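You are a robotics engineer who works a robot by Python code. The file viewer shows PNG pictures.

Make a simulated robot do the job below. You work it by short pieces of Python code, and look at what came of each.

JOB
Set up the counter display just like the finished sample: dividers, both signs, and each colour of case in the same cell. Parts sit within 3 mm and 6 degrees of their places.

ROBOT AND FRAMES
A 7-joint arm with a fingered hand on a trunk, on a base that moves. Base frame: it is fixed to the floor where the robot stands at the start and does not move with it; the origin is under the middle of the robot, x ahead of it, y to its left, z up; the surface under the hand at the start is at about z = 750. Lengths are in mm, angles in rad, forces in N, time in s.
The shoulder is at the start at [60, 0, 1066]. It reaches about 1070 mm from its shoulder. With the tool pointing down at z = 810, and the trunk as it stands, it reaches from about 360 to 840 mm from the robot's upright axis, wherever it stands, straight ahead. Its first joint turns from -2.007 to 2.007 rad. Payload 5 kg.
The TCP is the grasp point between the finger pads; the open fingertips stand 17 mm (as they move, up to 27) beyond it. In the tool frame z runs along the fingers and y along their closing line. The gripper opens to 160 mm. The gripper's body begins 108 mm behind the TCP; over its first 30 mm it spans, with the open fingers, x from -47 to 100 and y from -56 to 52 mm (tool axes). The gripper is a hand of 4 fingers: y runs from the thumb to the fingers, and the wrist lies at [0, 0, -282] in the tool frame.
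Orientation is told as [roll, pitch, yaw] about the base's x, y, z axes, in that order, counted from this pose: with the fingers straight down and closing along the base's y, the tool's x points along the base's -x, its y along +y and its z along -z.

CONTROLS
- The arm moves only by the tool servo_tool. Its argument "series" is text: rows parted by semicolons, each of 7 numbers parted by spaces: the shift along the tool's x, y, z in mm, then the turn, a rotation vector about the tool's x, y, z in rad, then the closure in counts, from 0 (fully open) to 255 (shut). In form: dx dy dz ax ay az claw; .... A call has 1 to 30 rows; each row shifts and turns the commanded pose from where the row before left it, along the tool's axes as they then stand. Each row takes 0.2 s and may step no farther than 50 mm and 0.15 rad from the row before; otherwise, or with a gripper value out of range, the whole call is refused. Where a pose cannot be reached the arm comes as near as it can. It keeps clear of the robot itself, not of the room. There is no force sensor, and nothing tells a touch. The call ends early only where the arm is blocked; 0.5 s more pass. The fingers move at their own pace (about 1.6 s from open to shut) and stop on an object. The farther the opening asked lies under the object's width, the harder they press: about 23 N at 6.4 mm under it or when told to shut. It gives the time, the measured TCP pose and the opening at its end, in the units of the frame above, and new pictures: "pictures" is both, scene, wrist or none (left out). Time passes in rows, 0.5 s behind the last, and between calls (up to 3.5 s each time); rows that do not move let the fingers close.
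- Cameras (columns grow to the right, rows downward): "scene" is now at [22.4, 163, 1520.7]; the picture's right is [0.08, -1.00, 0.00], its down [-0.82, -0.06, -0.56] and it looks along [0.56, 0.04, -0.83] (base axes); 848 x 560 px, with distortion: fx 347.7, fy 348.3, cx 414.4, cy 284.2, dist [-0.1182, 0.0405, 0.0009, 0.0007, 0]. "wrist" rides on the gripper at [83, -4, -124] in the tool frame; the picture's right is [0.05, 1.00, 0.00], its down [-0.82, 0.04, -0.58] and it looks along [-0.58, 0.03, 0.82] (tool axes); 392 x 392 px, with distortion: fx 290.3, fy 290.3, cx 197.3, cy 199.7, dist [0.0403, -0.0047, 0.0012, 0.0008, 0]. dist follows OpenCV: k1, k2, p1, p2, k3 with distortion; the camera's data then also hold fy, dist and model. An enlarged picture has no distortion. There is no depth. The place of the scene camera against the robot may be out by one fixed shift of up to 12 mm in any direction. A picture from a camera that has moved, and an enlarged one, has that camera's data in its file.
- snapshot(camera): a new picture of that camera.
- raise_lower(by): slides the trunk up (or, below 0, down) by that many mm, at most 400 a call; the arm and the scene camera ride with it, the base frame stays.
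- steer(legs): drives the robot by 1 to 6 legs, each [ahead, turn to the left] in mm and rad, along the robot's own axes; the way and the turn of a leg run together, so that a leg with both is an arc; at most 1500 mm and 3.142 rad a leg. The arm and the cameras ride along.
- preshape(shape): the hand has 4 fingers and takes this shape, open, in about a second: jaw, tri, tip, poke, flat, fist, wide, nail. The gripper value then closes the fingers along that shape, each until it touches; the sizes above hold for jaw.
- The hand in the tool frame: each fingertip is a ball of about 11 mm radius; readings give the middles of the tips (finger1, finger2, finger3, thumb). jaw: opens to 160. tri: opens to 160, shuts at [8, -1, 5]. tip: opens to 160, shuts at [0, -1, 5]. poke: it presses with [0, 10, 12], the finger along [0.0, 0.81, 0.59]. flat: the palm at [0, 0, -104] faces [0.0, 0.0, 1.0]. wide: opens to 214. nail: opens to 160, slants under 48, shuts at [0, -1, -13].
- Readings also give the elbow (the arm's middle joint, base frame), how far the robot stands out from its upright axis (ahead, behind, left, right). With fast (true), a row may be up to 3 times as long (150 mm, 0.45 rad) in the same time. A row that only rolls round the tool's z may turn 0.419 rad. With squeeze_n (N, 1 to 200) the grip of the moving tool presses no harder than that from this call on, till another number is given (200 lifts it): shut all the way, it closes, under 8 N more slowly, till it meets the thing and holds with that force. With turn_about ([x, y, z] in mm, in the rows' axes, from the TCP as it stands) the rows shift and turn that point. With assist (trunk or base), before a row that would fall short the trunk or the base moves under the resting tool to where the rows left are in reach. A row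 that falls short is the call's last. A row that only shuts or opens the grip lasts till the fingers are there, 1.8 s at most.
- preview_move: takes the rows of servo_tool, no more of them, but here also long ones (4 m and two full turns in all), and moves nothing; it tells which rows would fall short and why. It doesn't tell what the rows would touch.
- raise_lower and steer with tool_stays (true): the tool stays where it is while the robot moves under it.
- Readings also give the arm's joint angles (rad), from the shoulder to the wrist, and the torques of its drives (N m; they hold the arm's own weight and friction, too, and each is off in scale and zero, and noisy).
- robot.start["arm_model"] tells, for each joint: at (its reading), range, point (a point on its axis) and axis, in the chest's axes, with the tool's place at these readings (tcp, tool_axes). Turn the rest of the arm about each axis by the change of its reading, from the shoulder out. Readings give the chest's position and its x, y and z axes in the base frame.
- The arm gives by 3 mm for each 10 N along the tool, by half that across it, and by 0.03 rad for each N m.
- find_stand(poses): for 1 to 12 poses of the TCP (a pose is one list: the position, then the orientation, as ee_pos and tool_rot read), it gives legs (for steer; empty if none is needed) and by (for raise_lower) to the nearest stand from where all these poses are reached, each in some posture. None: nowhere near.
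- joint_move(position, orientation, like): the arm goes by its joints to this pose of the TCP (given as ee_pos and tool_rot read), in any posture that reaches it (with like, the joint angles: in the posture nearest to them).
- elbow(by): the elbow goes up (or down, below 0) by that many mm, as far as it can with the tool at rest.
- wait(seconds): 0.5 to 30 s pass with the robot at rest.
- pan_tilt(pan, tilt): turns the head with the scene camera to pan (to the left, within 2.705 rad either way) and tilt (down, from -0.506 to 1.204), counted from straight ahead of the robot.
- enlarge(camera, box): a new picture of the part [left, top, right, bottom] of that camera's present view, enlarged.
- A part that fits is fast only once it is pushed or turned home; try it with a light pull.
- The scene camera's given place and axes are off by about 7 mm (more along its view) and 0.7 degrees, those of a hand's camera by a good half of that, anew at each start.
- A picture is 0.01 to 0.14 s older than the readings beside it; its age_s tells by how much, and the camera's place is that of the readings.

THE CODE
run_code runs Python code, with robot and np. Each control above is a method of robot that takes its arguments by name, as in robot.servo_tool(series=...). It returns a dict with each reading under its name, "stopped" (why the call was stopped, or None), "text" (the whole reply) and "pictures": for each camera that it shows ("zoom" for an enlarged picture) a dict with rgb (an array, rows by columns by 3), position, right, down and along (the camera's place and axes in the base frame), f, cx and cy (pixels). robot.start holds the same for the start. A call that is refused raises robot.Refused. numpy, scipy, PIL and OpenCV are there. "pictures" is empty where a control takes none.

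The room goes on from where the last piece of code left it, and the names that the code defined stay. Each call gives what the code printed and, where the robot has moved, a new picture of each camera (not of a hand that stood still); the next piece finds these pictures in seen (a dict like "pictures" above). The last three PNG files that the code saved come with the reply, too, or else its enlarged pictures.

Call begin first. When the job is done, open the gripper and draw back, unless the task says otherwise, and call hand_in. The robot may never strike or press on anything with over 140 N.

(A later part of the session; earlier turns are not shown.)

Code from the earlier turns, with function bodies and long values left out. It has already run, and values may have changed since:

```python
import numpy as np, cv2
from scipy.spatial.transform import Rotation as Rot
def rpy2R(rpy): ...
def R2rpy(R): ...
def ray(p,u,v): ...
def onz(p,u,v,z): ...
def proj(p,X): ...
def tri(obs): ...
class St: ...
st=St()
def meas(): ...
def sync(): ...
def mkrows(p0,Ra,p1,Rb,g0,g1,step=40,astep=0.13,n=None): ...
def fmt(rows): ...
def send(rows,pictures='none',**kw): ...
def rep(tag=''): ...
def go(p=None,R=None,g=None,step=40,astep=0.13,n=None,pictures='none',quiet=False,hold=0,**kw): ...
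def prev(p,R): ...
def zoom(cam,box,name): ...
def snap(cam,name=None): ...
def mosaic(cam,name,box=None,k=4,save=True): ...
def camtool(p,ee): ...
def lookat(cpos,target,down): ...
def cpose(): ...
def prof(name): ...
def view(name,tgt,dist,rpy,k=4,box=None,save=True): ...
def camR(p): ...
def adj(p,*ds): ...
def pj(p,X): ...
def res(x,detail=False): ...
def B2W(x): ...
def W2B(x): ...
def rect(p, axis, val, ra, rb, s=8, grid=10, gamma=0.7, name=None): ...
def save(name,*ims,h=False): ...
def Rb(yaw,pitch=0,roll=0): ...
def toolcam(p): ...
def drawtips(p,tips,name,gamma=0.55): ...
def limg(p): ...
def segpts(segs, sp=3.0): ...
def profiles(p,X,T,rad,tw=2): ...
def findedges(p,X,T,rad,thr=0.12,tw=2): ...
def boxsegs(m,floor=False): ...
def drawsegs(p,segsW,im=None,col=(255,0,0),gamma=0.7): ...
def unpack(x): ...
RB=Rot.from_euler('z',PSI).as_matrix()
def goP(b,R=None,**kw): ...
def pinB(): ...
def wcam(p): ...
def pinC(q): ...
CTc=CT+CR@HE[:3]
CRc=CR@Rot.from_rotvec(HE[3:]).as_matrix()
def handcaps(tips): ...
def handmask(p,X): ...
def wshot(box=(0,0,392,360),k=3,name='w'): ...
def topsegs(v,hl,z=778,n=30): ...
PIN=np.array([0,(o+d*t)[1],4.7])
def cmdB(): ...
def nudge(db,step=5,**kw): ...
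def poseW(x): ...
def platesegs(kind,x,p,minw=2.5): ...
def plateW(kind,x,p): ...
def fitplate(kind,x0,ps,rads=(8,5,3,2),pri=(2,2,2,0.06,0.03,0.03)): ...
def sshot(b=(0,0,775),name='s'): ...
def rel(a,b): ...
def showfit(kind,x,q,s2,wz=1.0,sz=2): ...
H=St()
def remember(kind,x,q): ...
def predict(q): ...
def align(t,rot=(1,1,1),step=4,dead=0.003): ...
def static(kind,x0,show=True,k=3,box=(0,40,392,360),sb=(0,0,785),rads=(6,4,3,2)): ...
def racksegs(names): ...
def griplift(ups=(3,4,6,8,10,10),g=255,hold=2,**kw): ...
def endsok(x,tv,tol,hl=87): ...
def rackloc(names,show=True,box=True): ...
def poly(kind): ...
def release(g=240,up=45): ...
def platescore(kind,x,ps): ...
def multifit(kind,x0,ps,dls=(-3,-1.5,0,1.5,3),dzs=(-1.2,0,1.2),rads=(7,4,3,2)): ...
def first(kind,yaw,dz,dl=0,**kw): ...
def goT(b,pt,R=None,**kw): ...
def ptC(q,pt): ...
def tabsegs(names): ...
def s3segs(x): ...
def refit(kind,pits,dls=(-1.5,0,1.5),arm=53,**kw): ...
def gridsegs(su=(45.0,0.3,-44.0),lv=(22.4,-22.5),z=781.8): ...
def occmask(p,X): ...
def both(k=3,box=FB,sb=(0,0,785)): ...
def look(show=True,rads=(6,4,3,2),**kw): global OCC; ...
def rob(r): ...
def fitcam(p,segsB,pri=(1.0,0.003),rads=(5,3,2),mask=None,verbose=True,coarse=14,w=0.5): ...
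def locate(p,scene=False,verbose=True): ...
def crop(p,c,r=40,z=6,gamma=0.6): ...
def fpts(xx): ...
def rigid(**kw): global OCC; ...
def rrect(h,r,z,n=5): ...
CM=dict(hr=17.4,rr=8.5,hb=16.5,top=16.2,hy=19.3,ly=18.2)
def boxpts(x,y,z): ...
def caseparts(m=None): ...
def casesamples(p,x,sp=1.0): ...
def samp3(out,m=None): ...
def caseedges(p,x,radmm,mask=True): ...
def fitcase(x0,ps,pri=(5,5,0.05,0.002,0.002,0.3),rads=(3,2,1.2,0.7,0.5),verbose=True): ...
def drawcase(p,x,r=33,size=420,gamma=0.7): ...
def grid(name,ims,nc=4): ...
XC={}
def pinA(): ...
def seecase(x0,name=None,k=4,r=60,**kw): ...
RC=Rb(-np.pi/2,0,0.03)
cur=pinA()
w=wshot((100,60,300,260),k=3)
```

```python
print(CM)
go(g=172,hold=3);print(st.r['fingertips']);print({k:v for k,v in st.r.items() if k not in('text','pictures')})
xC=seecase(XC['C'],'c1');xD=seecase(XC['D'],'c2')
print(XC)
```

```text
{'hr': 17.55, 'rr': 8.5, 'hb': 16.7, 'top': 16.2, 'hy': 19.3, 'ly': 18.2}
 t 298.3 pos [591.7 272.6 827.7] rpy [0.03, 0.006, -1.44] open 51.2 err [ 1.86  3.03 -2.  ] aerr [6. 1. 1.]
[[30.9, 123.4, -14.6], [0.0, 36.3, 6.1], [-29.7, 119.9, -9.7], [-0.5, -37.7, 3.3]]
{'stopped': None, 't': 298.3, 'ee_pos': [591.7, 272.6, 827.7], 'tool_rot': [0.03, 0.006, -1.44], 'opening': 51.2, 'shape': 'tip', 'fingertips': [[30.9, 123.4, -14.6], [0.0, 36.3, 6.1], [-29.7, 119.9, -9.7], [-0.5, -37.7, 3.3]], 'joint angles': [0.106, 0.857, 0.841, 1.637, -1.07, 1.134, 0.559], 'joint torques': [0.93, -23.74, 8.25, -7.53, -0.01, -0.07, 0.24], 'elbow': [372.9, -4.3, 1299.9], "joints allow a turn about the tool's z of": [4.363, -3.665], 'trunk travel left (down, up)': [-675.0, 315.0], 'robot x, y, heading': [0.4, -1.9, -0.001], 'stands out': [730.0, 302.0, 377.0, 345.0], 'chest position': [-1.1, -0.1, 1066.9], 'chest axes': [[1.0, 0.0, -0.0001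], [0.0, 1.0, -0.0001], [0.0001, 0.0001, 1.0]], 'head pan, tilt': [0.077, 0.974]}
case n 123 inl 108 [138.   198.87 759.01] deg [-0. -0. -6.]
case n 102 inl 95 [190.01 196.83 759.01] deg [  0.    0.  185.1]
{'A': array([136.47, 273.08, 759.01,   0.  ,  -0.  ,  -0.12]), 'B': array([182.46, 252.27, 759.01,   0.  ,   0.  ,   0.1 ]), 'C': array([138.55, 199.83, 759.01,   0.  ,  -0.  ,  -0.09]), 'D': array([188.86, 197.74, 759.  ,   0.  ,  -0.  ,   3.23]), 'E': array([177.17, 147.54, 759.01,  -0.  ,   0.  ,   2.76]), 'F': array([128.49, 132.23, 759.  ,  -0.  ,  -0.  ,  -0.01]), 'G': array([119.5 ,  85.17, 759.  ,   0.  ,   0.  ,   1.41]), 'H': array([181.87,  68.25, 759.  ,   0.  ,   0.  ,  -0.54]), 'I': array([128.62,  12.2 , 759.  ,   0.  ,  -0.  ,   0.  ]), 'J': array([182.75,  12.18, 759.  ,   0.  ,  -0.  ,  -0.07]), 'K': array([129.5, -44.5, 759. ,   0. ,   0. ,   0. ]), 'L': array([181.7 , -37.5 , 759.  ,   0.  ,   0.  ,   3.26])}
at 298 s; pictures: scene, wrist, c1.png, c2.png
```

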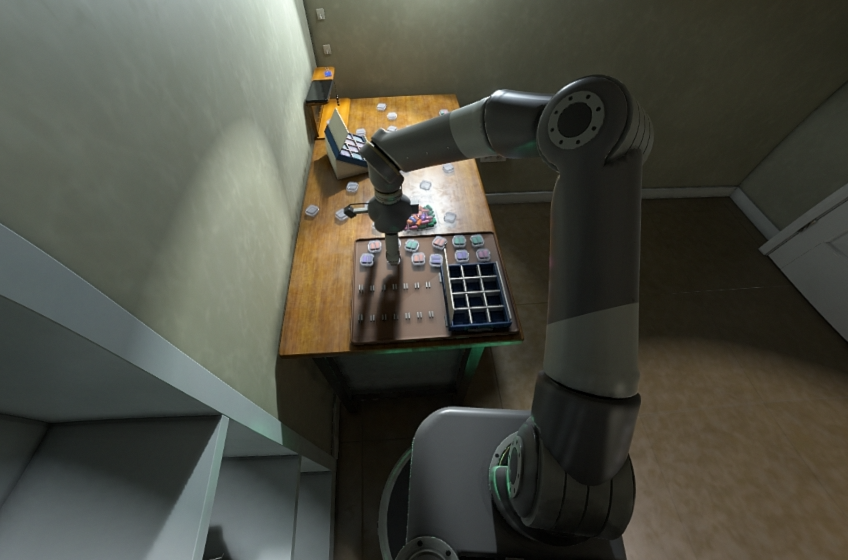

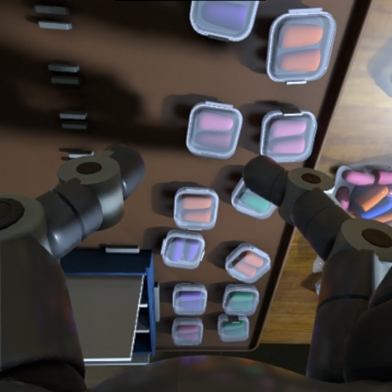

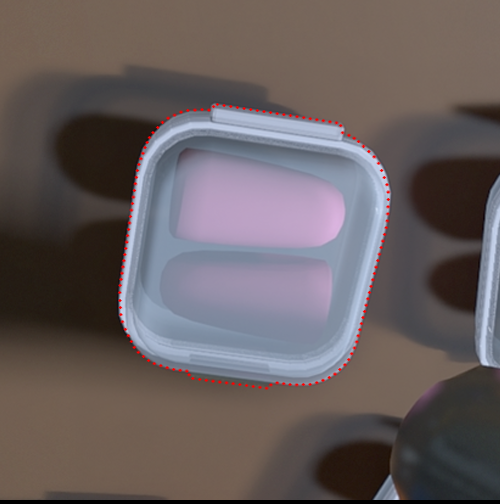

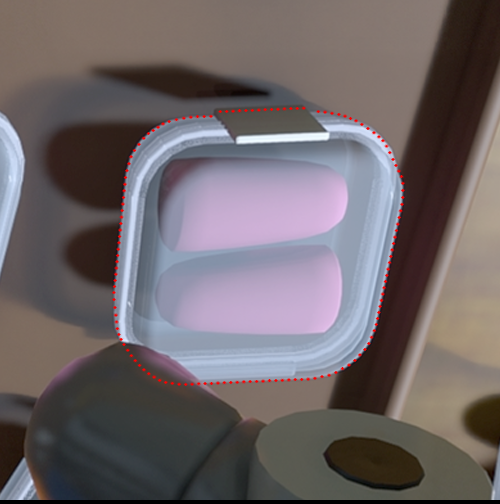

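```python
FBALL=np.array([0,36.3,6.1]);TBALL=np.array([-0.5,-37.7,3.3])
def ptA(pt):
    w=wcam(snap('wrist'));p,R=meas();return (W2B(p+R@pt)+ptC(w,pt))/2
def gotoPt(b,pt,R=None,step=20,tol=0.9,it=2):
    R=st.R if R is None else R
    b=np.array(b,float);goT(b-H.aerr,pt,R,step=step,quiet=True)
    for i in range(it+1):
        a=ptA(pt);H.aerr=a-W2B(st.p+st.R@pt)
        if np.abs(a-b).max()<tol or i==it: break
        nudge(b-a)
    print('at',a.round(1),'aerr',H.aerr.round(1));return a
H.aerr=np.array([2.,2.9,-1.8])
gotoPt([163.3,198.5,792],FBALL,RC)
nudge([0,0,-6.5],3);print(ptA(FBALL),st.r['joint torques'])
save('a.png',wshot((100,90,340,270),3)['rgb'])
```

```text
at [164.2 197.5 794.3] aerr [ 1.2  1.7 -0.9]
[164.84 197.16 787.9 ] [0.76, -24.08, 8.6, -7.34, -0.03, -0.12, 0.28]
at 301 s; pictures: scene, wrist, a.png.png
```

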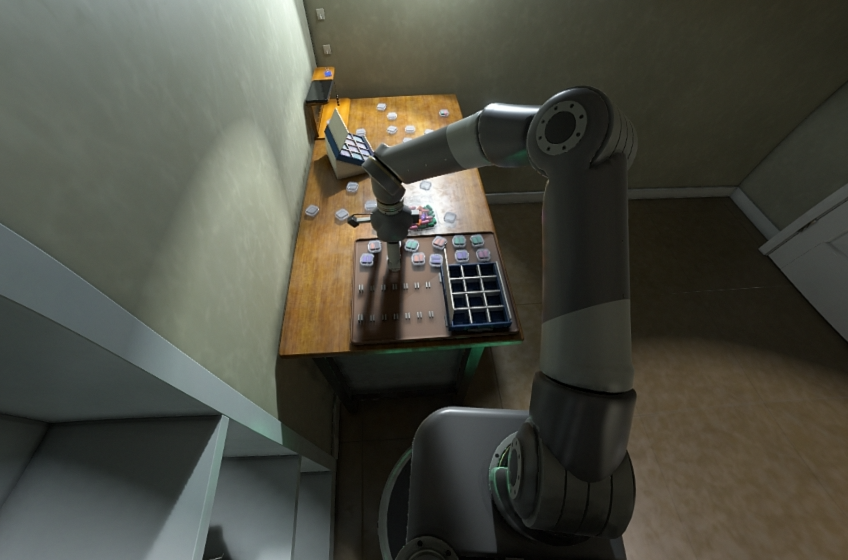

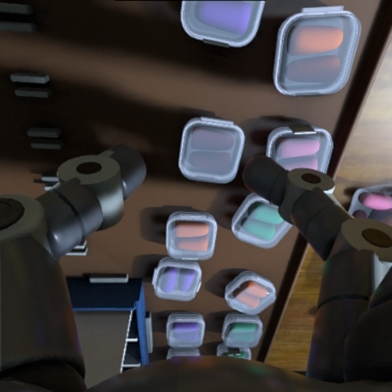

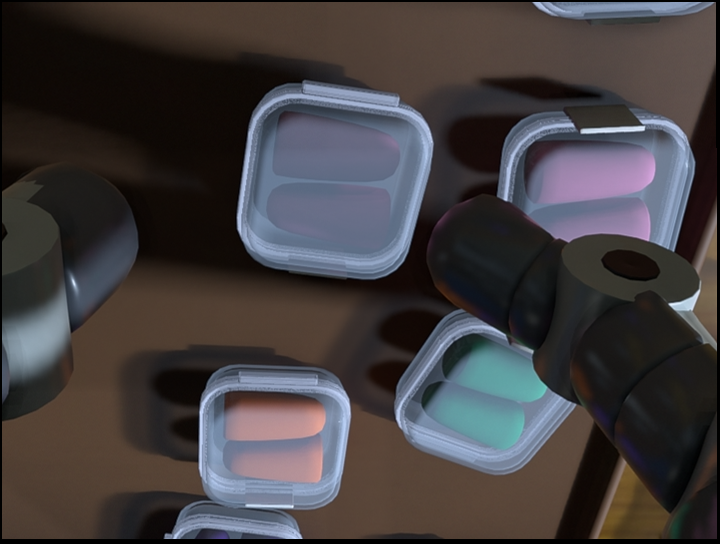

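```python
def mon(pt=FBALL):
    p,R=meas();print('cmd',W2B(st.p+st.R@pt).round(1),'act',W2B(p+R@pt).round(1),st.r['joint torques'][:4],st.r['fingertips'][1],st.r['opening'])
nudge([-1,0.5,-4.5],2.5);mon()
nudge([-4,0,-1],2);mon()
nudge([-4,0,-3],2.5);mon()
xC=seecase([133,199,759,0,0,-0.1],'c1')
```

```text
cmd [162.  196.3 784.2] act [163.8 196.8 783.9] [0.59, -24.19, 8.78, -6.97] [0.3, 36.9, 6.0] 51.2
cmd [158.  196.3 783.2] act [159.  198.5 781.4] [1.17, -24.09, 8.48, -6.59] [0.3, 36.9, 6.0] 51.3
cmd [154.  196.3 780.2] act [156.5 199.  780.4] [0.86, -22.13, 7.4, -4.74] [0.1, 38.2, 5.7] 53.2
case n 112 inl 94 [136.93 200.06 759.  ] deg [ 0.  -0.  -6.5]
at 303 s; pictures: scene, wrist, c1.png
```

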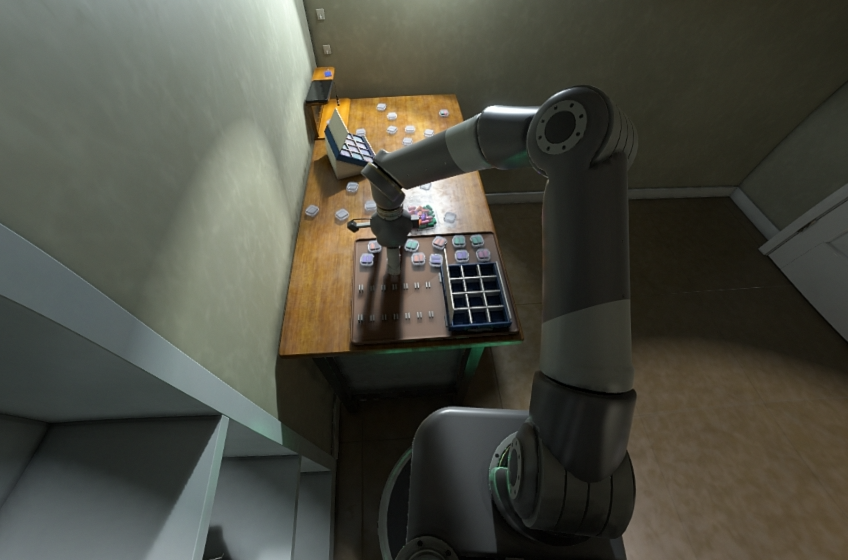

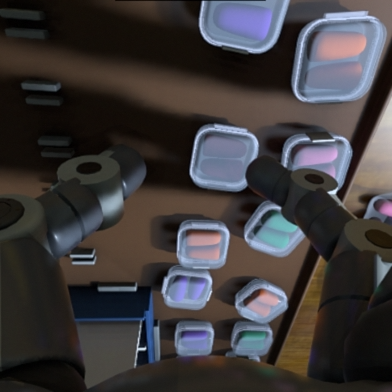

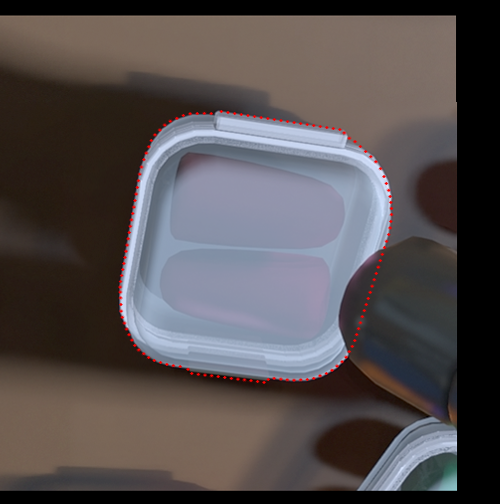

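```python
p=wshot((170,110,310,220),6)
x=fitcase(xC,[p],pri=(5,5,3,0.1,0.1,0.3))
tb=np.array(st.r['fingertips'][1]);bc=ptC(p,tb);print(bc,pinC(p))
im=(255*(p['rgb']/255.)**0.6).astype(np.uint8).copy()
uv=pj(p,B2W(bc))[0];rr=10.6*p['f']/np.linalg.norm(B2W(bc)-p['position'])
cv2.circle(im,tuple(uv.astype(int)),int(rr),(0,255,0),1)
c,R=poseW(x)
for P_ in caseparts():
    for u in pj(p,P_@R.T+c): cv2.circle(im,tuple(u.astype(int)),1,(255,0,0),-1)
save('a',im)
s=sshot((150,200,775))
```

```text
case n 113 inl 98 [137.07 200.2  759.13] deg [ 0.5 -0.8 -6.3]
[157.99 198.84 781.42] (array([120.1 , 198.73, 781.09]), array([ 0.04,  0.  , -1.57]))
at 303 s; pictures: a.png, s.png
```

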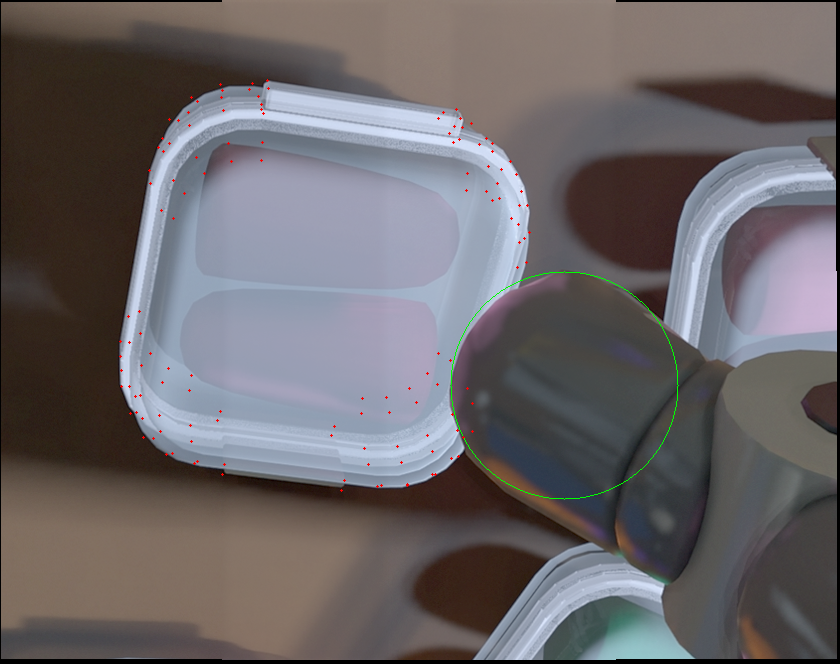

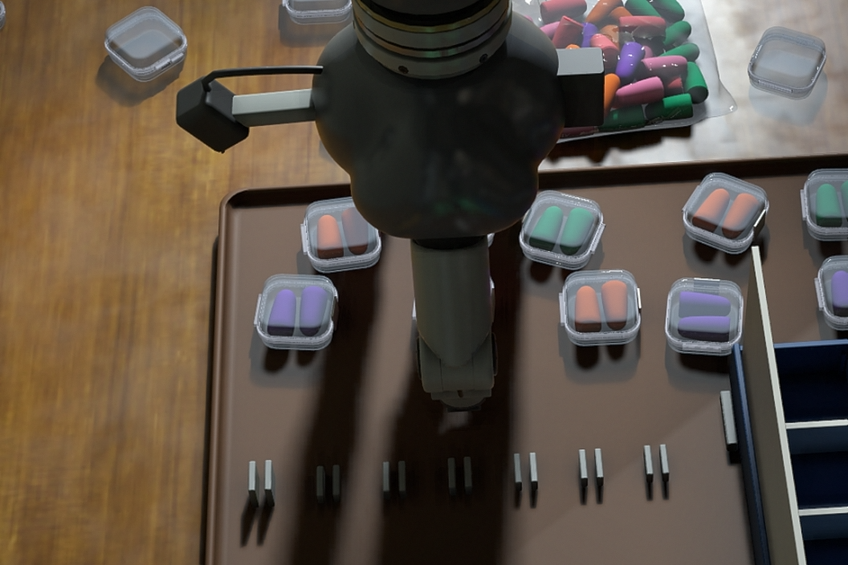

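```python
nudge([-4,0,0],2);mon()
xC=seecase([135,200,759,0,0,-0.1],'c1');print(ptC(H.cp,np.array(st.r['fingertips'][1])))
nudge([-4,0,0],2);mon()
xC=seecase(xC-[2,0,0,0,0,0],'c2');print(ptC(H.cp,np.array(st.r['fingertips'][1])))
```

```text
cmd [150.  196.3 780.2] act [151.6 199.5 779. ] [2.0, -24.27, 9.21, -7.12] [0.1, 35.7, 6.1] 50.5
case n 30 inl 24 [131.65 200.4  759.  ] deg [-0.   0.  -6.1]
[149.17 199.56 778.77]
cmd [146.  196.3 780.2] act [148.6 198.1 779.7] [1.3, -22.92, 9.17, -6.97] [0.1, 35.7, 6.1] 51.0
case n 65 inl 44 [127.6  199.55 759.  ] deg [ 0.   0.  -7.8]
[147.26 197.4  780.93]
at 305 s; pictures: scene, wrist, c1.png, c2.png
```

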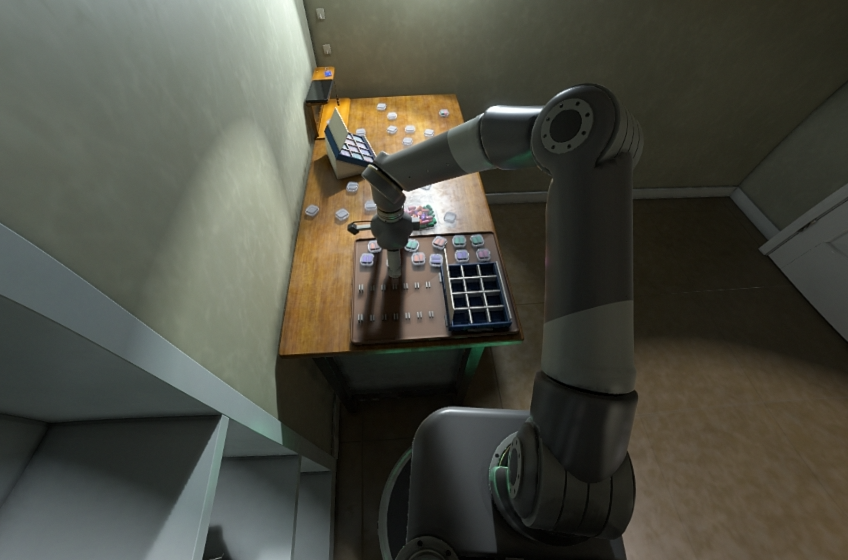

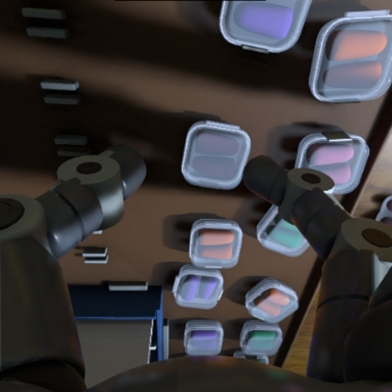

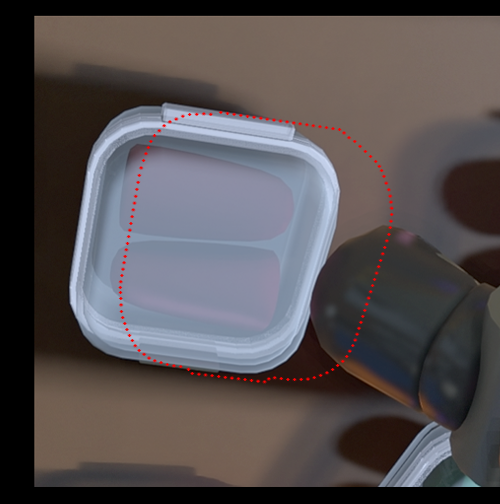

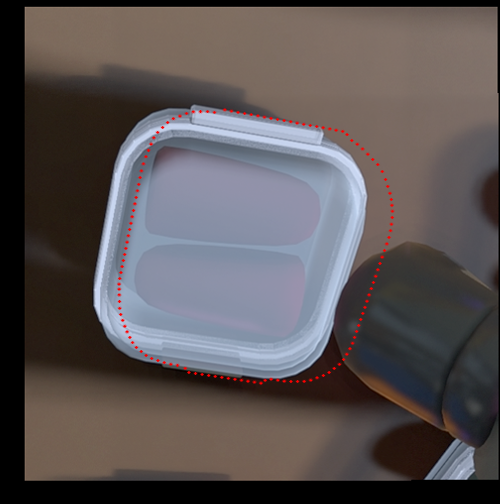

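```python
def coarsecase(x0,p,du=10,dv=8,dy=(-0.2,-0.1,0,0.1,0.2)):
    br=cv2.GaussianBlur(np.log(p['rgb'][...,1:].astype(np.float32).sum(2)+20),(0,0),max(1,0.5*p['f']/170));gx=cv2.Sobel(br,cv2.CV_32F,1,0);gy=cv2.Sobel(br,cv2.CV_32F,0,1)
    handmask(p,np.zeros((1,3)));M=p.get('_M',np.zeros(br.shape,np.uint8));best=(-1e9,None);Hh,Ww=br.shape
    for a in dy:
        x=np.array(x0,float);x[5]+=a;c,R=poseW(x);X,T=samp3(casesamples(p,x));Xw=X@R.T+c
        t=pj(p,Xw+0.1*T@R.T)-pj(p,Xw);n=np.c_[t[:,1],-t[:,0]];n/=np.linalg.norm(n,axis=1)[:,None]+1e-9
        n*=np.sign(((pj(p,c+R@[0,0,8])-pj(p,Xw))*n).sum(1))[:,None]
        for i in np.arange(-du,du+.1,1.):
            for j in np.arange(-dv,dv+.1,1.):
                uv=pj(p,Xw+RB@[i,j,0]).round().astype(int);ok=(uv[:,0]>2)&(uv[:,0]<Ww-3)&(uv[:,1]>2)&(uv[:,1]<Hh-3);uv=uv[ok]
                g=(gx[uv[:,1],uv[:,0]]*n[ok,0]+gy[uv[:,1],uv[:,0]]*n[ok,1])*(M[uv[:,1],uv[:,0]]==0)
                s=np.clip(g,-0.1,0.5).sum()
                if s>best[0]: best=(s,x+[i,j,0,0,0,0])
    return best[1]
def findcase(x0,name=None,k=4,r=62,du=10,dv=8,dy=(-0.2,-0.1,0,0.1,0.2),**kw):
    w=snap('wrist');u,v=proj(wcam(w),B2W(np.array(x0[:3])+[0,0,8]))[0]
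    bx=[int(np.clip(u-r,0,392-2*r)),int(np.clip(v-r,0,392-2*r))];p=wshot((bx[0],bx[1],bx[0]+2*r,bx[1]+2*r),k)
    x=fitcase(coarsecase(x0,p,du,dv,dy),[p],rads=(1.5,1.0,0.7,0.5),**kw);H.cp=p
    if name: save(name,drawcase(p,x,r=38,size=500))
    return x
xC=findcase(xC,'c1');print(pinC(H.cp))
```

```text
case n 117 inl 98 [123.95 200.   759.  ] deg [ 0.  -0.  -7.5]
(array([111.85, 197.19, 781.2 ]), array([ 0.03,  0.  , -1.57]))
at 305 s; pictures: c1.png
```

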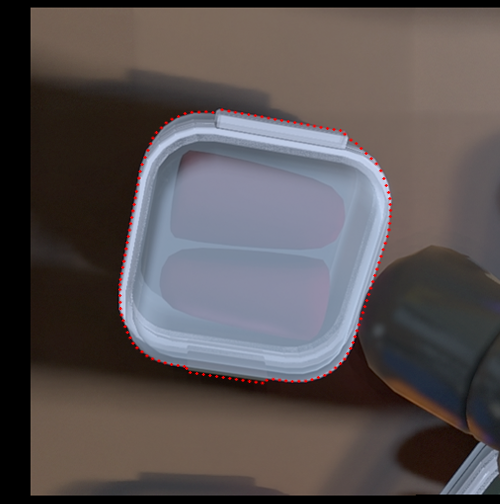

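```python
Rg=Rb(-np.pi/2+xC[5],0,0.03)
gotoPt([123,200,783],PIN,Rg,step=5)
go(g=186,hold=2,quiet=True);print(st.r['opening'],st.r['fingertips'])
xC=findcase(xC,du=3,dv=3);print(pinC(H.cp))
gotoPt([123,200,776],PIN,step=4);mon(PIN)
xC=findcase(xC,'c1',du=3,dv=3);print(pinC(H.cp))
```

```text
at [123.6 199.1 783. ] aerr [ 1.7  2.2 -0.8]
42.2 [[30.4, 124.9, -15.8], [0.4, 32.4, 6.9], [-30.6, 124.3, -14.2], [0.2, -33.8, 4.3]]
case n 133 inl 114 [124.02 199.76 759.  ] deg [ 0.   0.  -7.7]
(array([123.32, 198.74, 783.58]), array([ 0.03,  0.01, -1.7 ]))
at [122.4 201.7 774.6] aerr [ 1.3  3.2 -2. ]
cmd [121.1 198.5 776.6] act [123.2 202.  774.7] [1.23, -24.51, 8.03, -7.29] [0.4, 32.4, 6.9] 42.7
case n 127 inl 106 [122.14 201.15 758.98] deg [ 0.1  0.  -7.6]
(array([121.62, 201.39, 774.47]), array([ 0.03,  0.  , -1.7 ]))
at 310 s; pictures: scene, wrist, c1.png
```

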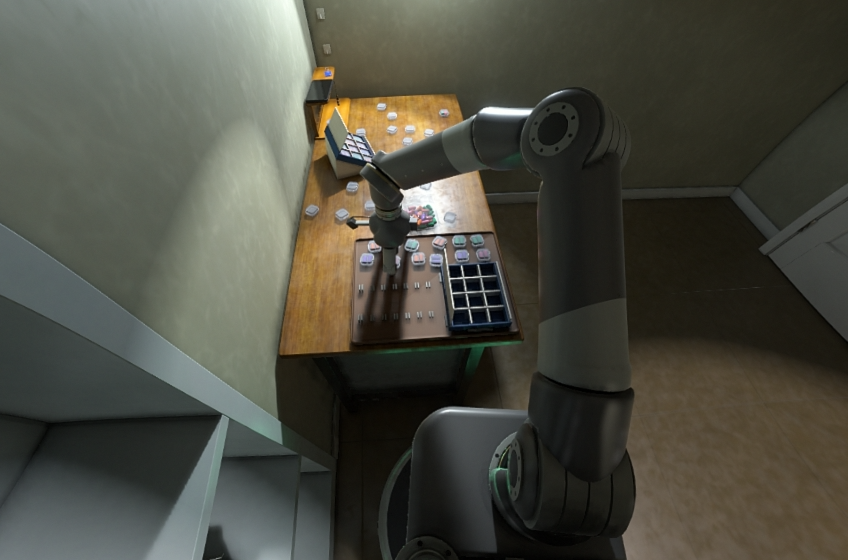

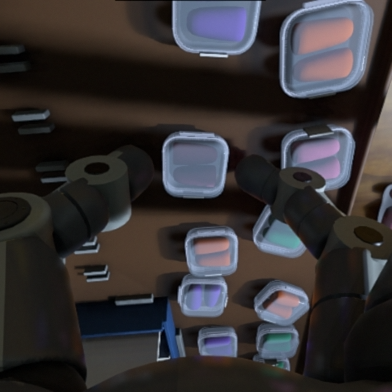

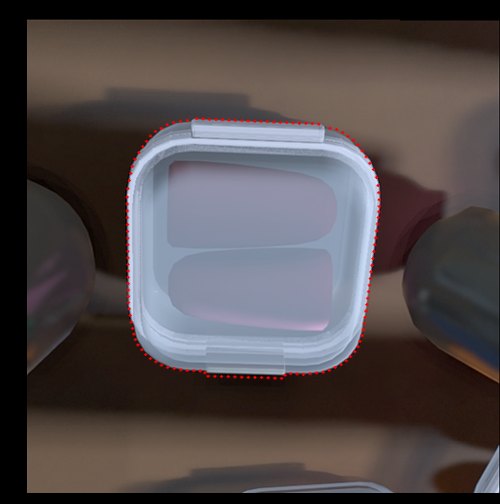

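```python
nudge([0,0,-2],2);mon(PIN)
go(g=196,hold=1,quiet=True);print(st.r['opening'],st.r['fingertips'])
go(g=206,hold=2,quiet=True);print(st.r['opening'],st.r['fingertips']);mon(PIN)
xC=findcase(xC,'c1',du=3,dv=3);print(pinC(H.cp))
griplift((2,3,5,8),g=206,hold=0)
xC=findcase(xC+[0,0,18,0,0,0],'c2',du=3,dv=3,pri=(5,5,3,0.1,0.1,0.3));print(pinC(H.cp))
```

```text
cmd [121.1 198.5 774.6] act [123.6 201.8 773.5] [0.57, -23.65, 8.04, -6.75] [0.4, 32.4, 6.9] 42.7
37.8 [[29.4, 123.0, -13.1], [0.1, 31.1, 7.2], [-29.9, 123.8, -15.1], [-0.1, -31.4, 3.9]]
32.0 [[29.9, 100.8, 2.2], [-0.3, 26.1, 6.4], [-30.2, 102.3, 1.0], [0.7, -27.3, 4.3]]
cmd [121.1 198.5 774.6] act [123.5 201.8 773.3] [1.4, -24.81, 8.5, -6.75] [-0.3, 26.1, 6.4] 32.0
case n 77 inl 56 [123.48 201.06 758.97] deg [ 0.1  0.  -7.4]
(array([123.01, 201.34, 773.12]), array([ 0.03,  0.  , -1.7 ]))
 t 314.1 pos [590.9 273.4 794.6] rpy [0.03, 0.006, -1.572] open 30.2 err [ 1.9   2.   -2.68] aerr [ 6. -0.  0.]
[[30.7, 97.1, 4.1], [-0.3, 26.1, 6.4], [-30.5, 97.0, 2.7], [0.4, -28.4, 3.5]]
case n 102 inl 77 [121.92 200.   776.23] deg [ 5.8 -0.6 -7.9]
(array([121.21, 199.61, 790.74]), array([ 0.03,  0.  , -1.7 ]))
at 314 s; pictures: scene, wrist, c1.png, c2.png
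```

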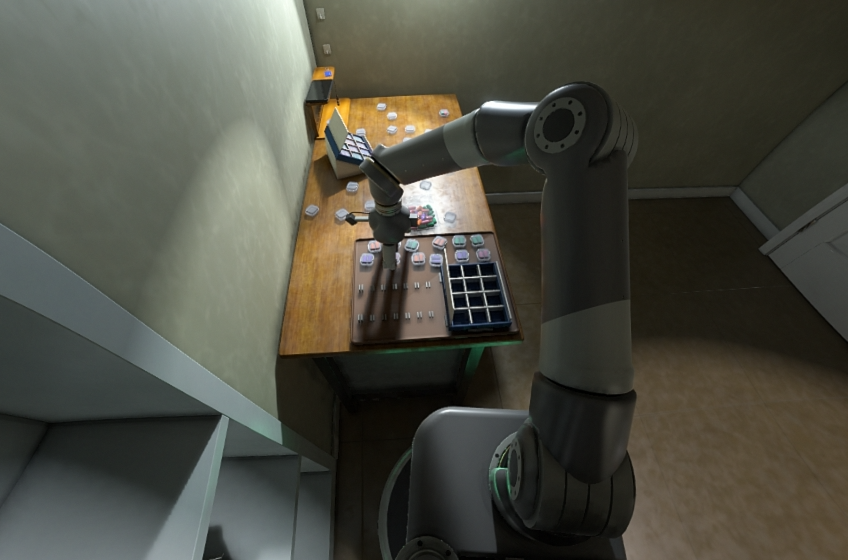

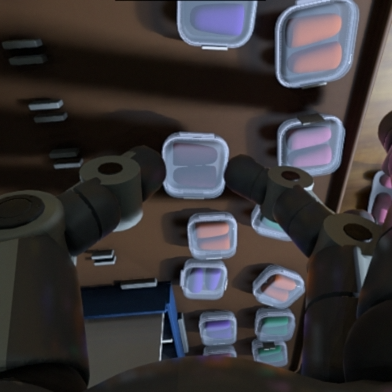

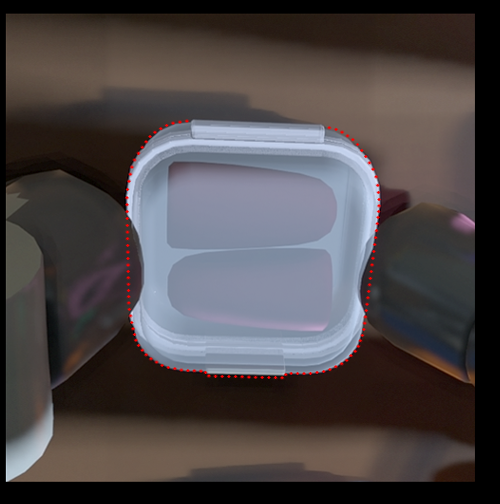

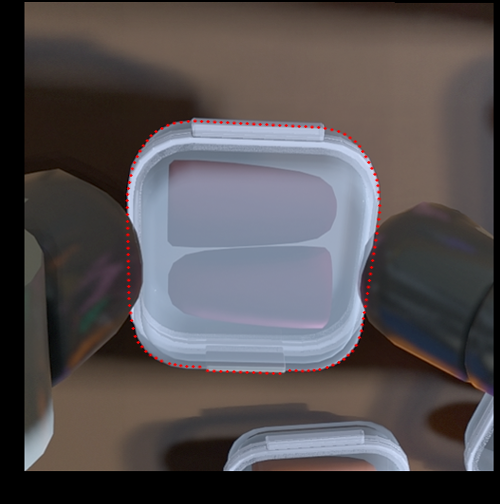

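```python
nudge([0,0,-17.5],6);mon(PIN)
go(g=190,hold=2,quiet=True);print(st.r['opening'],st.r['fingertips'])
for g in (199,202,203,204):
    go(g=g,hold=5,quiet=True);print(g,st.r['opening'],st.r['fingertips'])
go(g=190,hold=2,quiet=True)
go(g=230,hold=5,quiet=True,squeeze_n=1.5);print('sq1.5',st.r['opening'],st.r['fingertips'])
go(hold=8,quiet=True);print('sq1.5',st.r['opening'],st.r['fingertips'])
print(st.r['text'])
```

```text
cmd [121.1 198.5 775.1] act [122.  199.6 772.4] [1.91, -24.15, 7.51, -6.22] [-0.3, 26.1, 6.4] 30.9
41.1 [[29.2, 108.3, -2.7], [-0.1, 29.4, 6.4], [-29.5, 110.2, -2.5], [-0.6, -33.9, 3.7]]
199 33.5 [[29.8, 119.3, -10.7], [-0.2, 26.6, 5.4], [-30.5, 119.9, -9.7], [0.1, -28.9, 3.9]]
202 34.4 [[30.4, 125.3, -14.7], [-0.2, 26.6, 5.4], [-30.5, 125.2, -14.9], [0.7, -29.3, 4.3]]
203 34.4 [[30.4, 125.3, -14.7], [-0.2, 26.6, 5.4], [-30.5, 125.2, -14.9], [0.7, -29.3, 4.3]]
204 32.0 [[30.4, 125.3, -14.7], [0.2, 27.2, 6.7], [-30.5, 125.2, -14.9], [0.9, -29.2, 3.6]]
sq1.5 32.8 [[29.4, 119.3, -9.7], [0.2, 27.3, 6.1], [-29.4, 118.5, -8.8], [-0.1, -28.2, 3.6]]
sq1.5 32.7 [[29.8, 118.4, -9.6], [0.2, 26.1, 6.1], [-29.4, 118.5, -8.8], [0.6, -29.1, 3.9]]
t: 327.2
ee_pos: [589.7, 273.3, 776.9]
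tool_rot: [0.03, 0.006, -1.572]
opening: 32.7
shape: tip
fingertips: [[29.8, 118.4, -9.6], [0.2, 26.1, 6.1], [-29.4, 118.5, -8.8], [0.6, -29.1, 3.9]]
joint angles: [0.065, 0.918, 0.777, 1.648, -1.089, 1.045, 0.756]
joint torques: [1.2, -23.87, 8.53, -6.44, 0.04, -0.02, 0.22]
elbow: [388.9, 5.6, 1279.2]
joints allow a turn about the tool's z of: [4.014, -3.84]
trunk travel left (down, up): [-675.0, 315.0]
robot x, y, heading: [0.4, -1.9, -0.001]
stands out: [722.0, 302.0, 379.0, 345.0]
chest position: [0.0, -0.1, 1065.2]
chest axes: [[1.0, 0.0, -0.0001], [0.0, 1.0, -0.0001], [0.0001, 0.0001, 1.0]]
head pan, tilt: [0.077, 0.974]
at 327 s; pictures: scene, wrist
```

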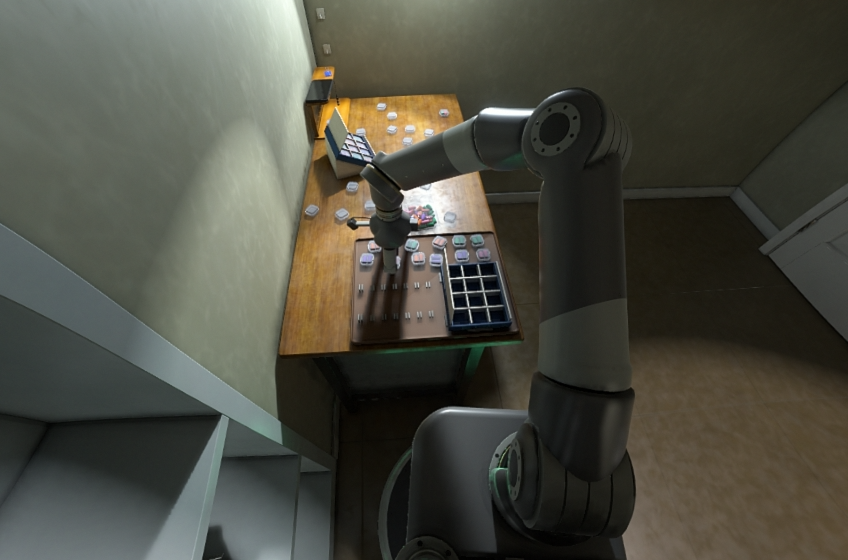

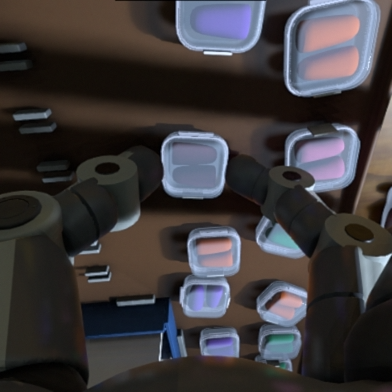

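```python
xC=findcase([123,200.5,759,0,0,-0.13],du=3,dv=3);print(pinC(H.cp));remember('C',xC,H.cp)
griplift((2,3,5,8),g=230,hold=0)
def inhand(name=None,pri=(3,3,1.0,0.06,0.03,0.2),du=2,dv=2):
    q=wcam(snap('wrist'));x0=predict(q)
    x=findcase(x0,name,du=du,dv=dv,dy=(-0.05,0,0.05),pri=pri,r=48,k=5);print('pred',x0[:3].round(1),np.degrees(x0[3:]).round(1));return x
x=inhand('c1');print(pinC(H.cp))
go(hold=8,quiet=True);print(st.r['fingertips'])
x=inhand('c2');print(pinC(H.cp))
```

```text
case n 91 inl 68 [120.86 200.01 758.98] deg [ 0.  -0.  -7.4]
(array([120.6 , 199.43, 772.81]), array([ 0.03,  0.  , -1.7 ]))
 t 328.7 pos [589.  274.8 796.9] rpy [0.03, 0.006, -1.572] open 32.7 err [ 0.    3.4  -0.88] aerr [ 6. -0.  0.]
[[29.8, 118.4, -9.6], [0.2, 26.1, 6.1], [-29.4, 118.5, -8.8], [0.6, -29.1, 3.9]]
case n 84 inl 80 [120.77 203.02 777.09] deg [ 4.2 -0.7 -7.4]
pred [120.7 202.7 777.6] [ 0.1 -0.1 -7.4]
(array([120.45, 202.13, 791.42]), array([ 0.03,  0.01, -1.7 ]))
[[29.8, 118.4, -9.6], [0.2, 26.1, 6.1], [-29.4, 118.5, -8.8], [0.6, -29.1, 3.9]]
case n 84 inl 80 [120.68 203.25 776.98] deg [ 4.2 -0.6 -7.4]
pred [120.6 202.9 777.5] [ 0.1 -0.1 -7.4]
(array([120.36, 202.35, 791.31]), array([ 0.03,  0.01, -1.7 ]))
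at 331 s; pictures: scene, wrist, c1.png, c2.png
```

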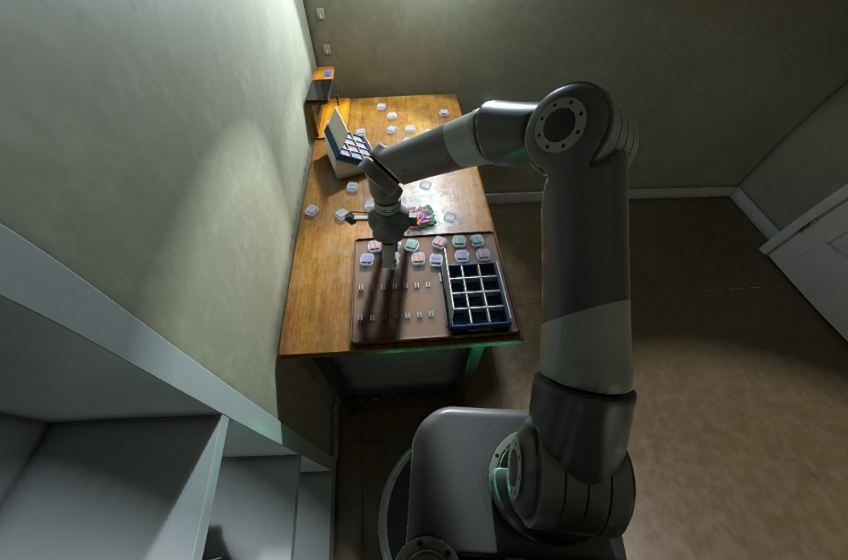

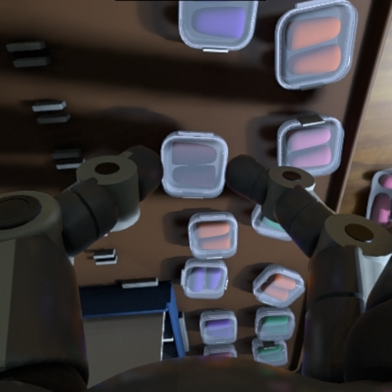

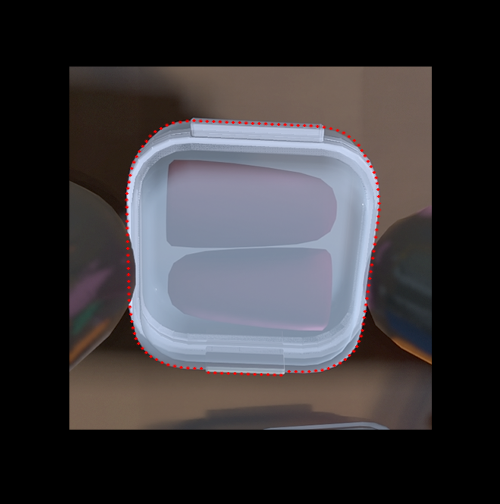

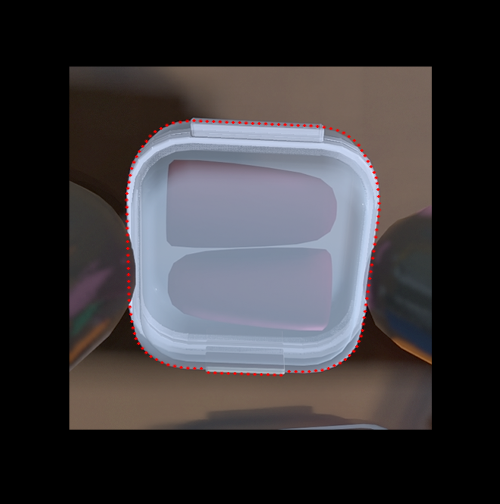

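```python
CELLU=[-66.9,-21.9,22.6,67.4];CELLV={'b':44.3,'m':0.,'f':-44.3}
def heldx():
    return predict(wcam(snap('wrist')))
def heldcmd():
    # case pose if the arm were exactly at its commanded pose
    Rc=st.R@CRc;pc=st.p+st.R@CTc;c=pc+Rc@H.inc[0];R=Rc@H.inc[1]
    return np.r_[W2B(c),Rot.from_matrix(RB.T@R).as_euler('xyz')]
def Rfor(R,yaw=0):
    # hand orientation near R that gives the held case this yaw
    Rk=R@CRc@H.inc[1];e=Rot.from_matrix(RB.T@Rk).as_euler('xyz');d=(yaw-e[2]+np.pi)%(2*np.pi)-np.pi
    return Rot.from_rotvec([0,0,d]).as_matrix()@R
def casept(): return CTc+CRc@H.inc[0]
b=cmdB();goP([b[0],b[1],902],step=25,quiet=True)
goT(np.array([-21.9,0,888])-H.aerr,casept(),Rfor(st.R),step=30,quiet=True)
nudge([0,0,-80],25)
q,s2=both();x=predict(q);print(x[:3],np.degrees(x[3:]))
x2=fitcase(x,[q],pri=(3,3,0.3,0.01,0.01,0.2),rads=(1.5,1,.7,.5))
save('a',drawcase(q,x2,r=70,size=700))
```

```text
fitcam n 301 / 399 inl 226 med 0.5 d [-1.83 -0.99 -0.33] [-2.29  0.31 -0.79]
fitcam n 386 / 511 inl 270 med 0.69 d [-0.32  0.23 -0.39] [-0.29  0.05 -1.16]
[-25.59   0.18 808.17] [-0.57 -0.09 -0.04]
case n 76 inl 57 [-25.68   0.3  807.89] deg [-0.3 -0.2 -0.5]
at 335 s; pictures: scene, wrist, s.png, a.png
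```

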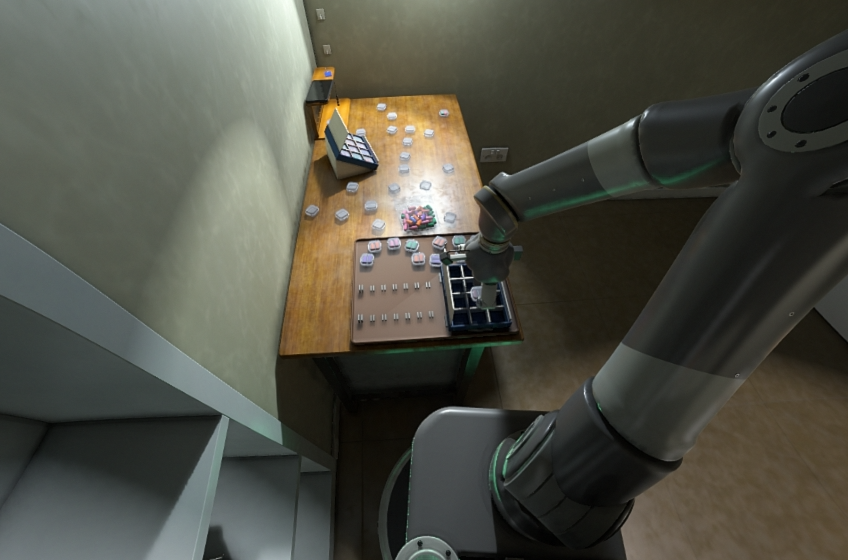

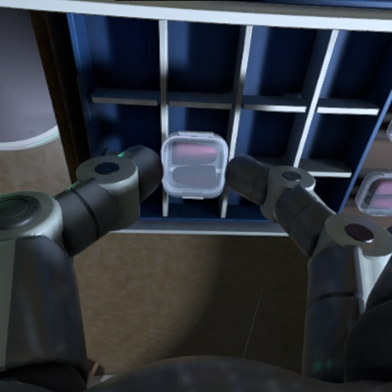

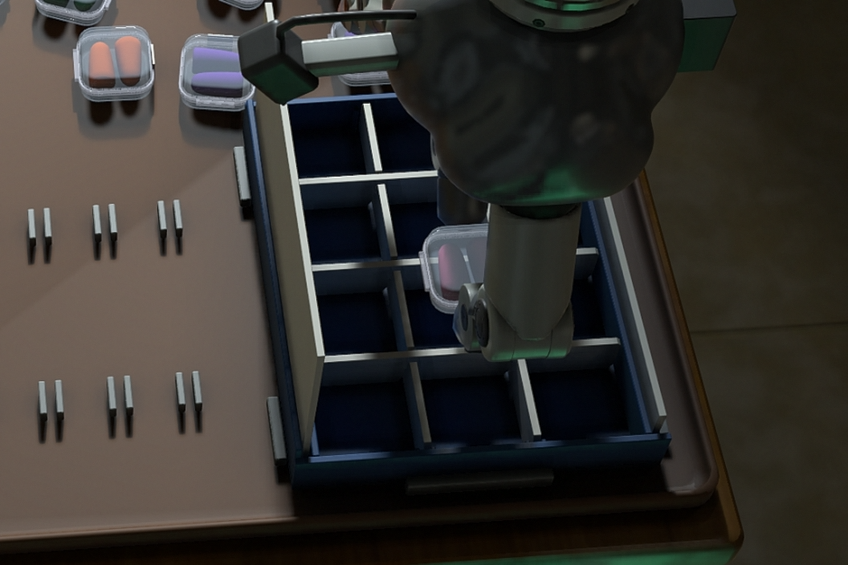

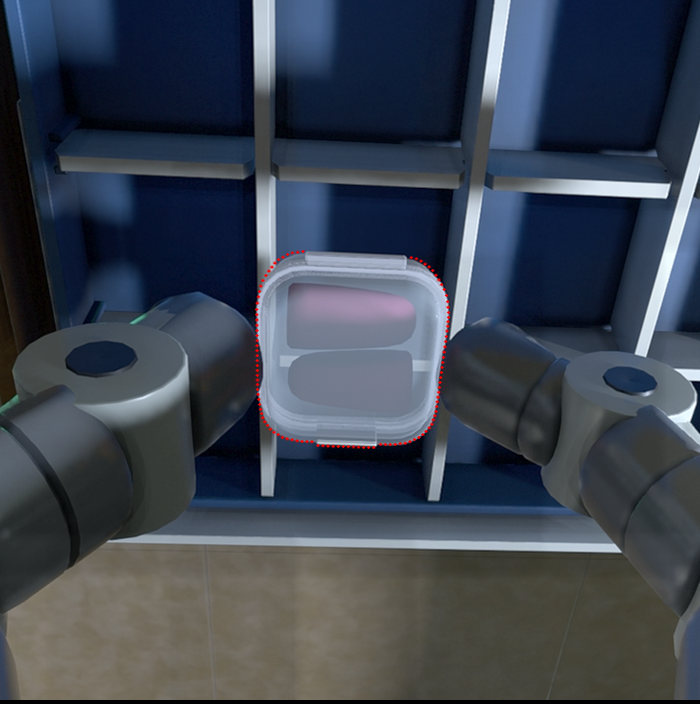

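```python
def look(k=3,box=(0,0,392,300),verbose=False):
    p=wshot(box,k);q=locate(p,verbose=verbose);x=predict(q);H.q2=q;H.p=p
    print('held',x[:3].round(1),np.degrees(x[3:]).round(1),'raw',predict(p)[:3].round(1),'J',st.r['joint torques'][1:4]);return x
def toward(t,x,step=8,yaw=True):
    d=np.array(t,float)-x[:3]
    if yaw and abs(x[5])>0.012:
        c=st.p+st.R@casept();dR=Rot.from_rotvec([0,0,-x[5]]).as_matrix();go(c+RB@d+dR@(st.p-c),dR@st.R,step=step,quiet=True)
    else: nudge(d,step)
toward([-22.2,0,787],x);x=look()
toward([-22.2,0,782],x,3);x=look()
save('a',drawcase(H.q2,x,r=60,size=700))
```

```text
held [-20.6  -0.9 787.5] [-0.6 -0.2  0. ] raw [-19.5  -1.6 787.5] J [-15.72, 5.5, -5.39]
held [-22.8   0.2 782.1] [-0.7 -0.  -0.1] raw [-22.4  -1.  782.5] J [-14.97, 5.21, -5.1]
at 337 s; pictures: scene, wrist, a.png
```

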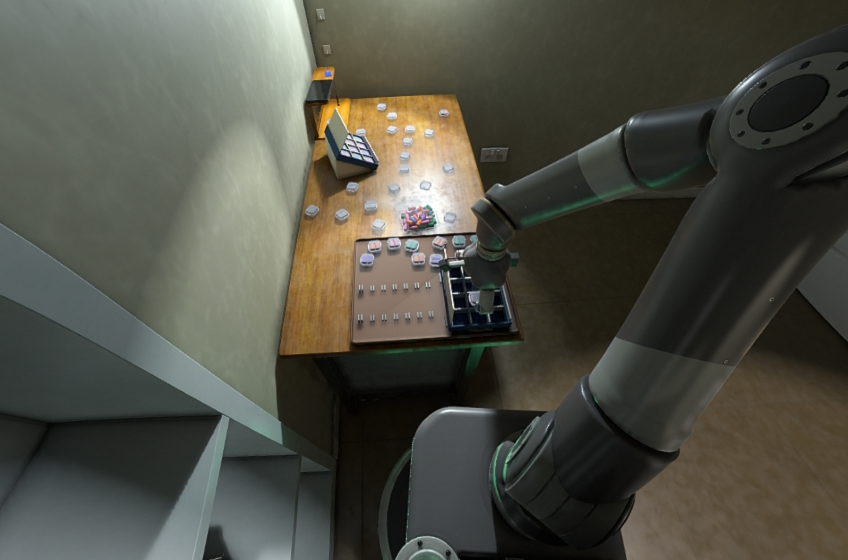

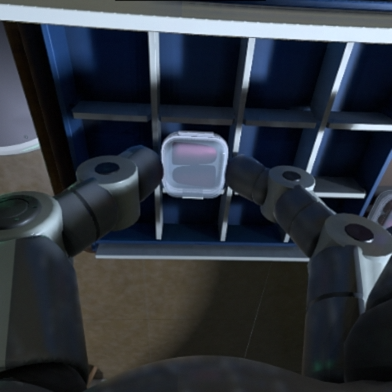

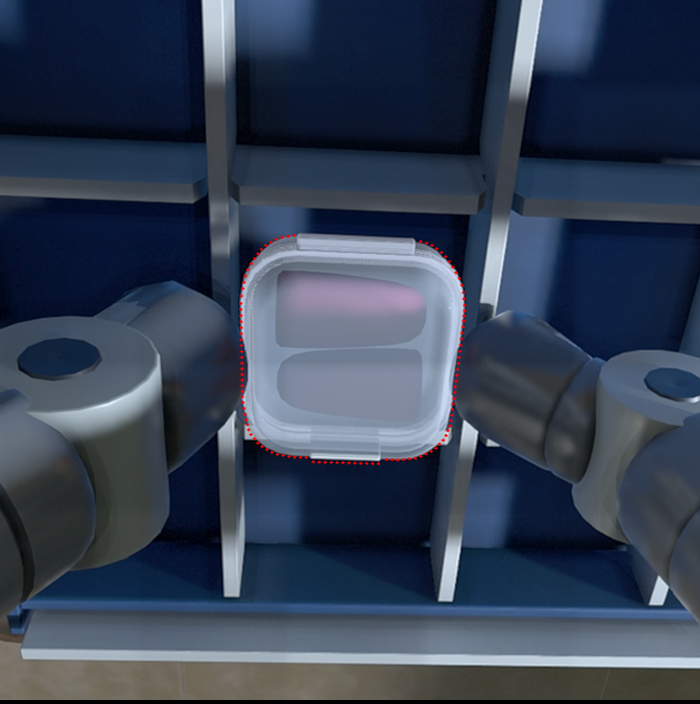

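```python
toward([-22.3,0,779.6],x,1.5);x=look()
assert abs(x[0]+22.3)<1.8 and abs(x[1])<1.5
go(g=184,hold=2,quiet=True);print(st.r['opening'])
nudge([0,0,8],4);nudge([0,0,27],14)
q,s2=both()
H.abs=True
xs=fitcase(coarsecase([-22.3,0,762.8,0,0,0],q,4,4),[q],rads=(1.5,1,.7,.5));H.abs=False
save('a',drawcase(q,xs,r=40,size=700))
```

```text
held [-22.8  -0.5 778.2] [-0.6 -0.2  0.1] raw [-22.7  -1.1 778.6] J [-15.66, 5.71, -5.88]
43.6
fitcam n 330 / 411 inl 255 med 0.49 d [-1.65 -0.67 -1.63] [-1.48  3.12 -1.55]
fitcam n 419 / 511 inl 301 med 0.6 d [-0.29  0.4  -0.67] [-0.3   0.07 -1.23]
case n 130 inl 113 [-22.63  -0.51 762.8 ] deg [ 0.  -0.  -0.9]
at 341 s; pictures: scene, wrist, s.png, a.png
```

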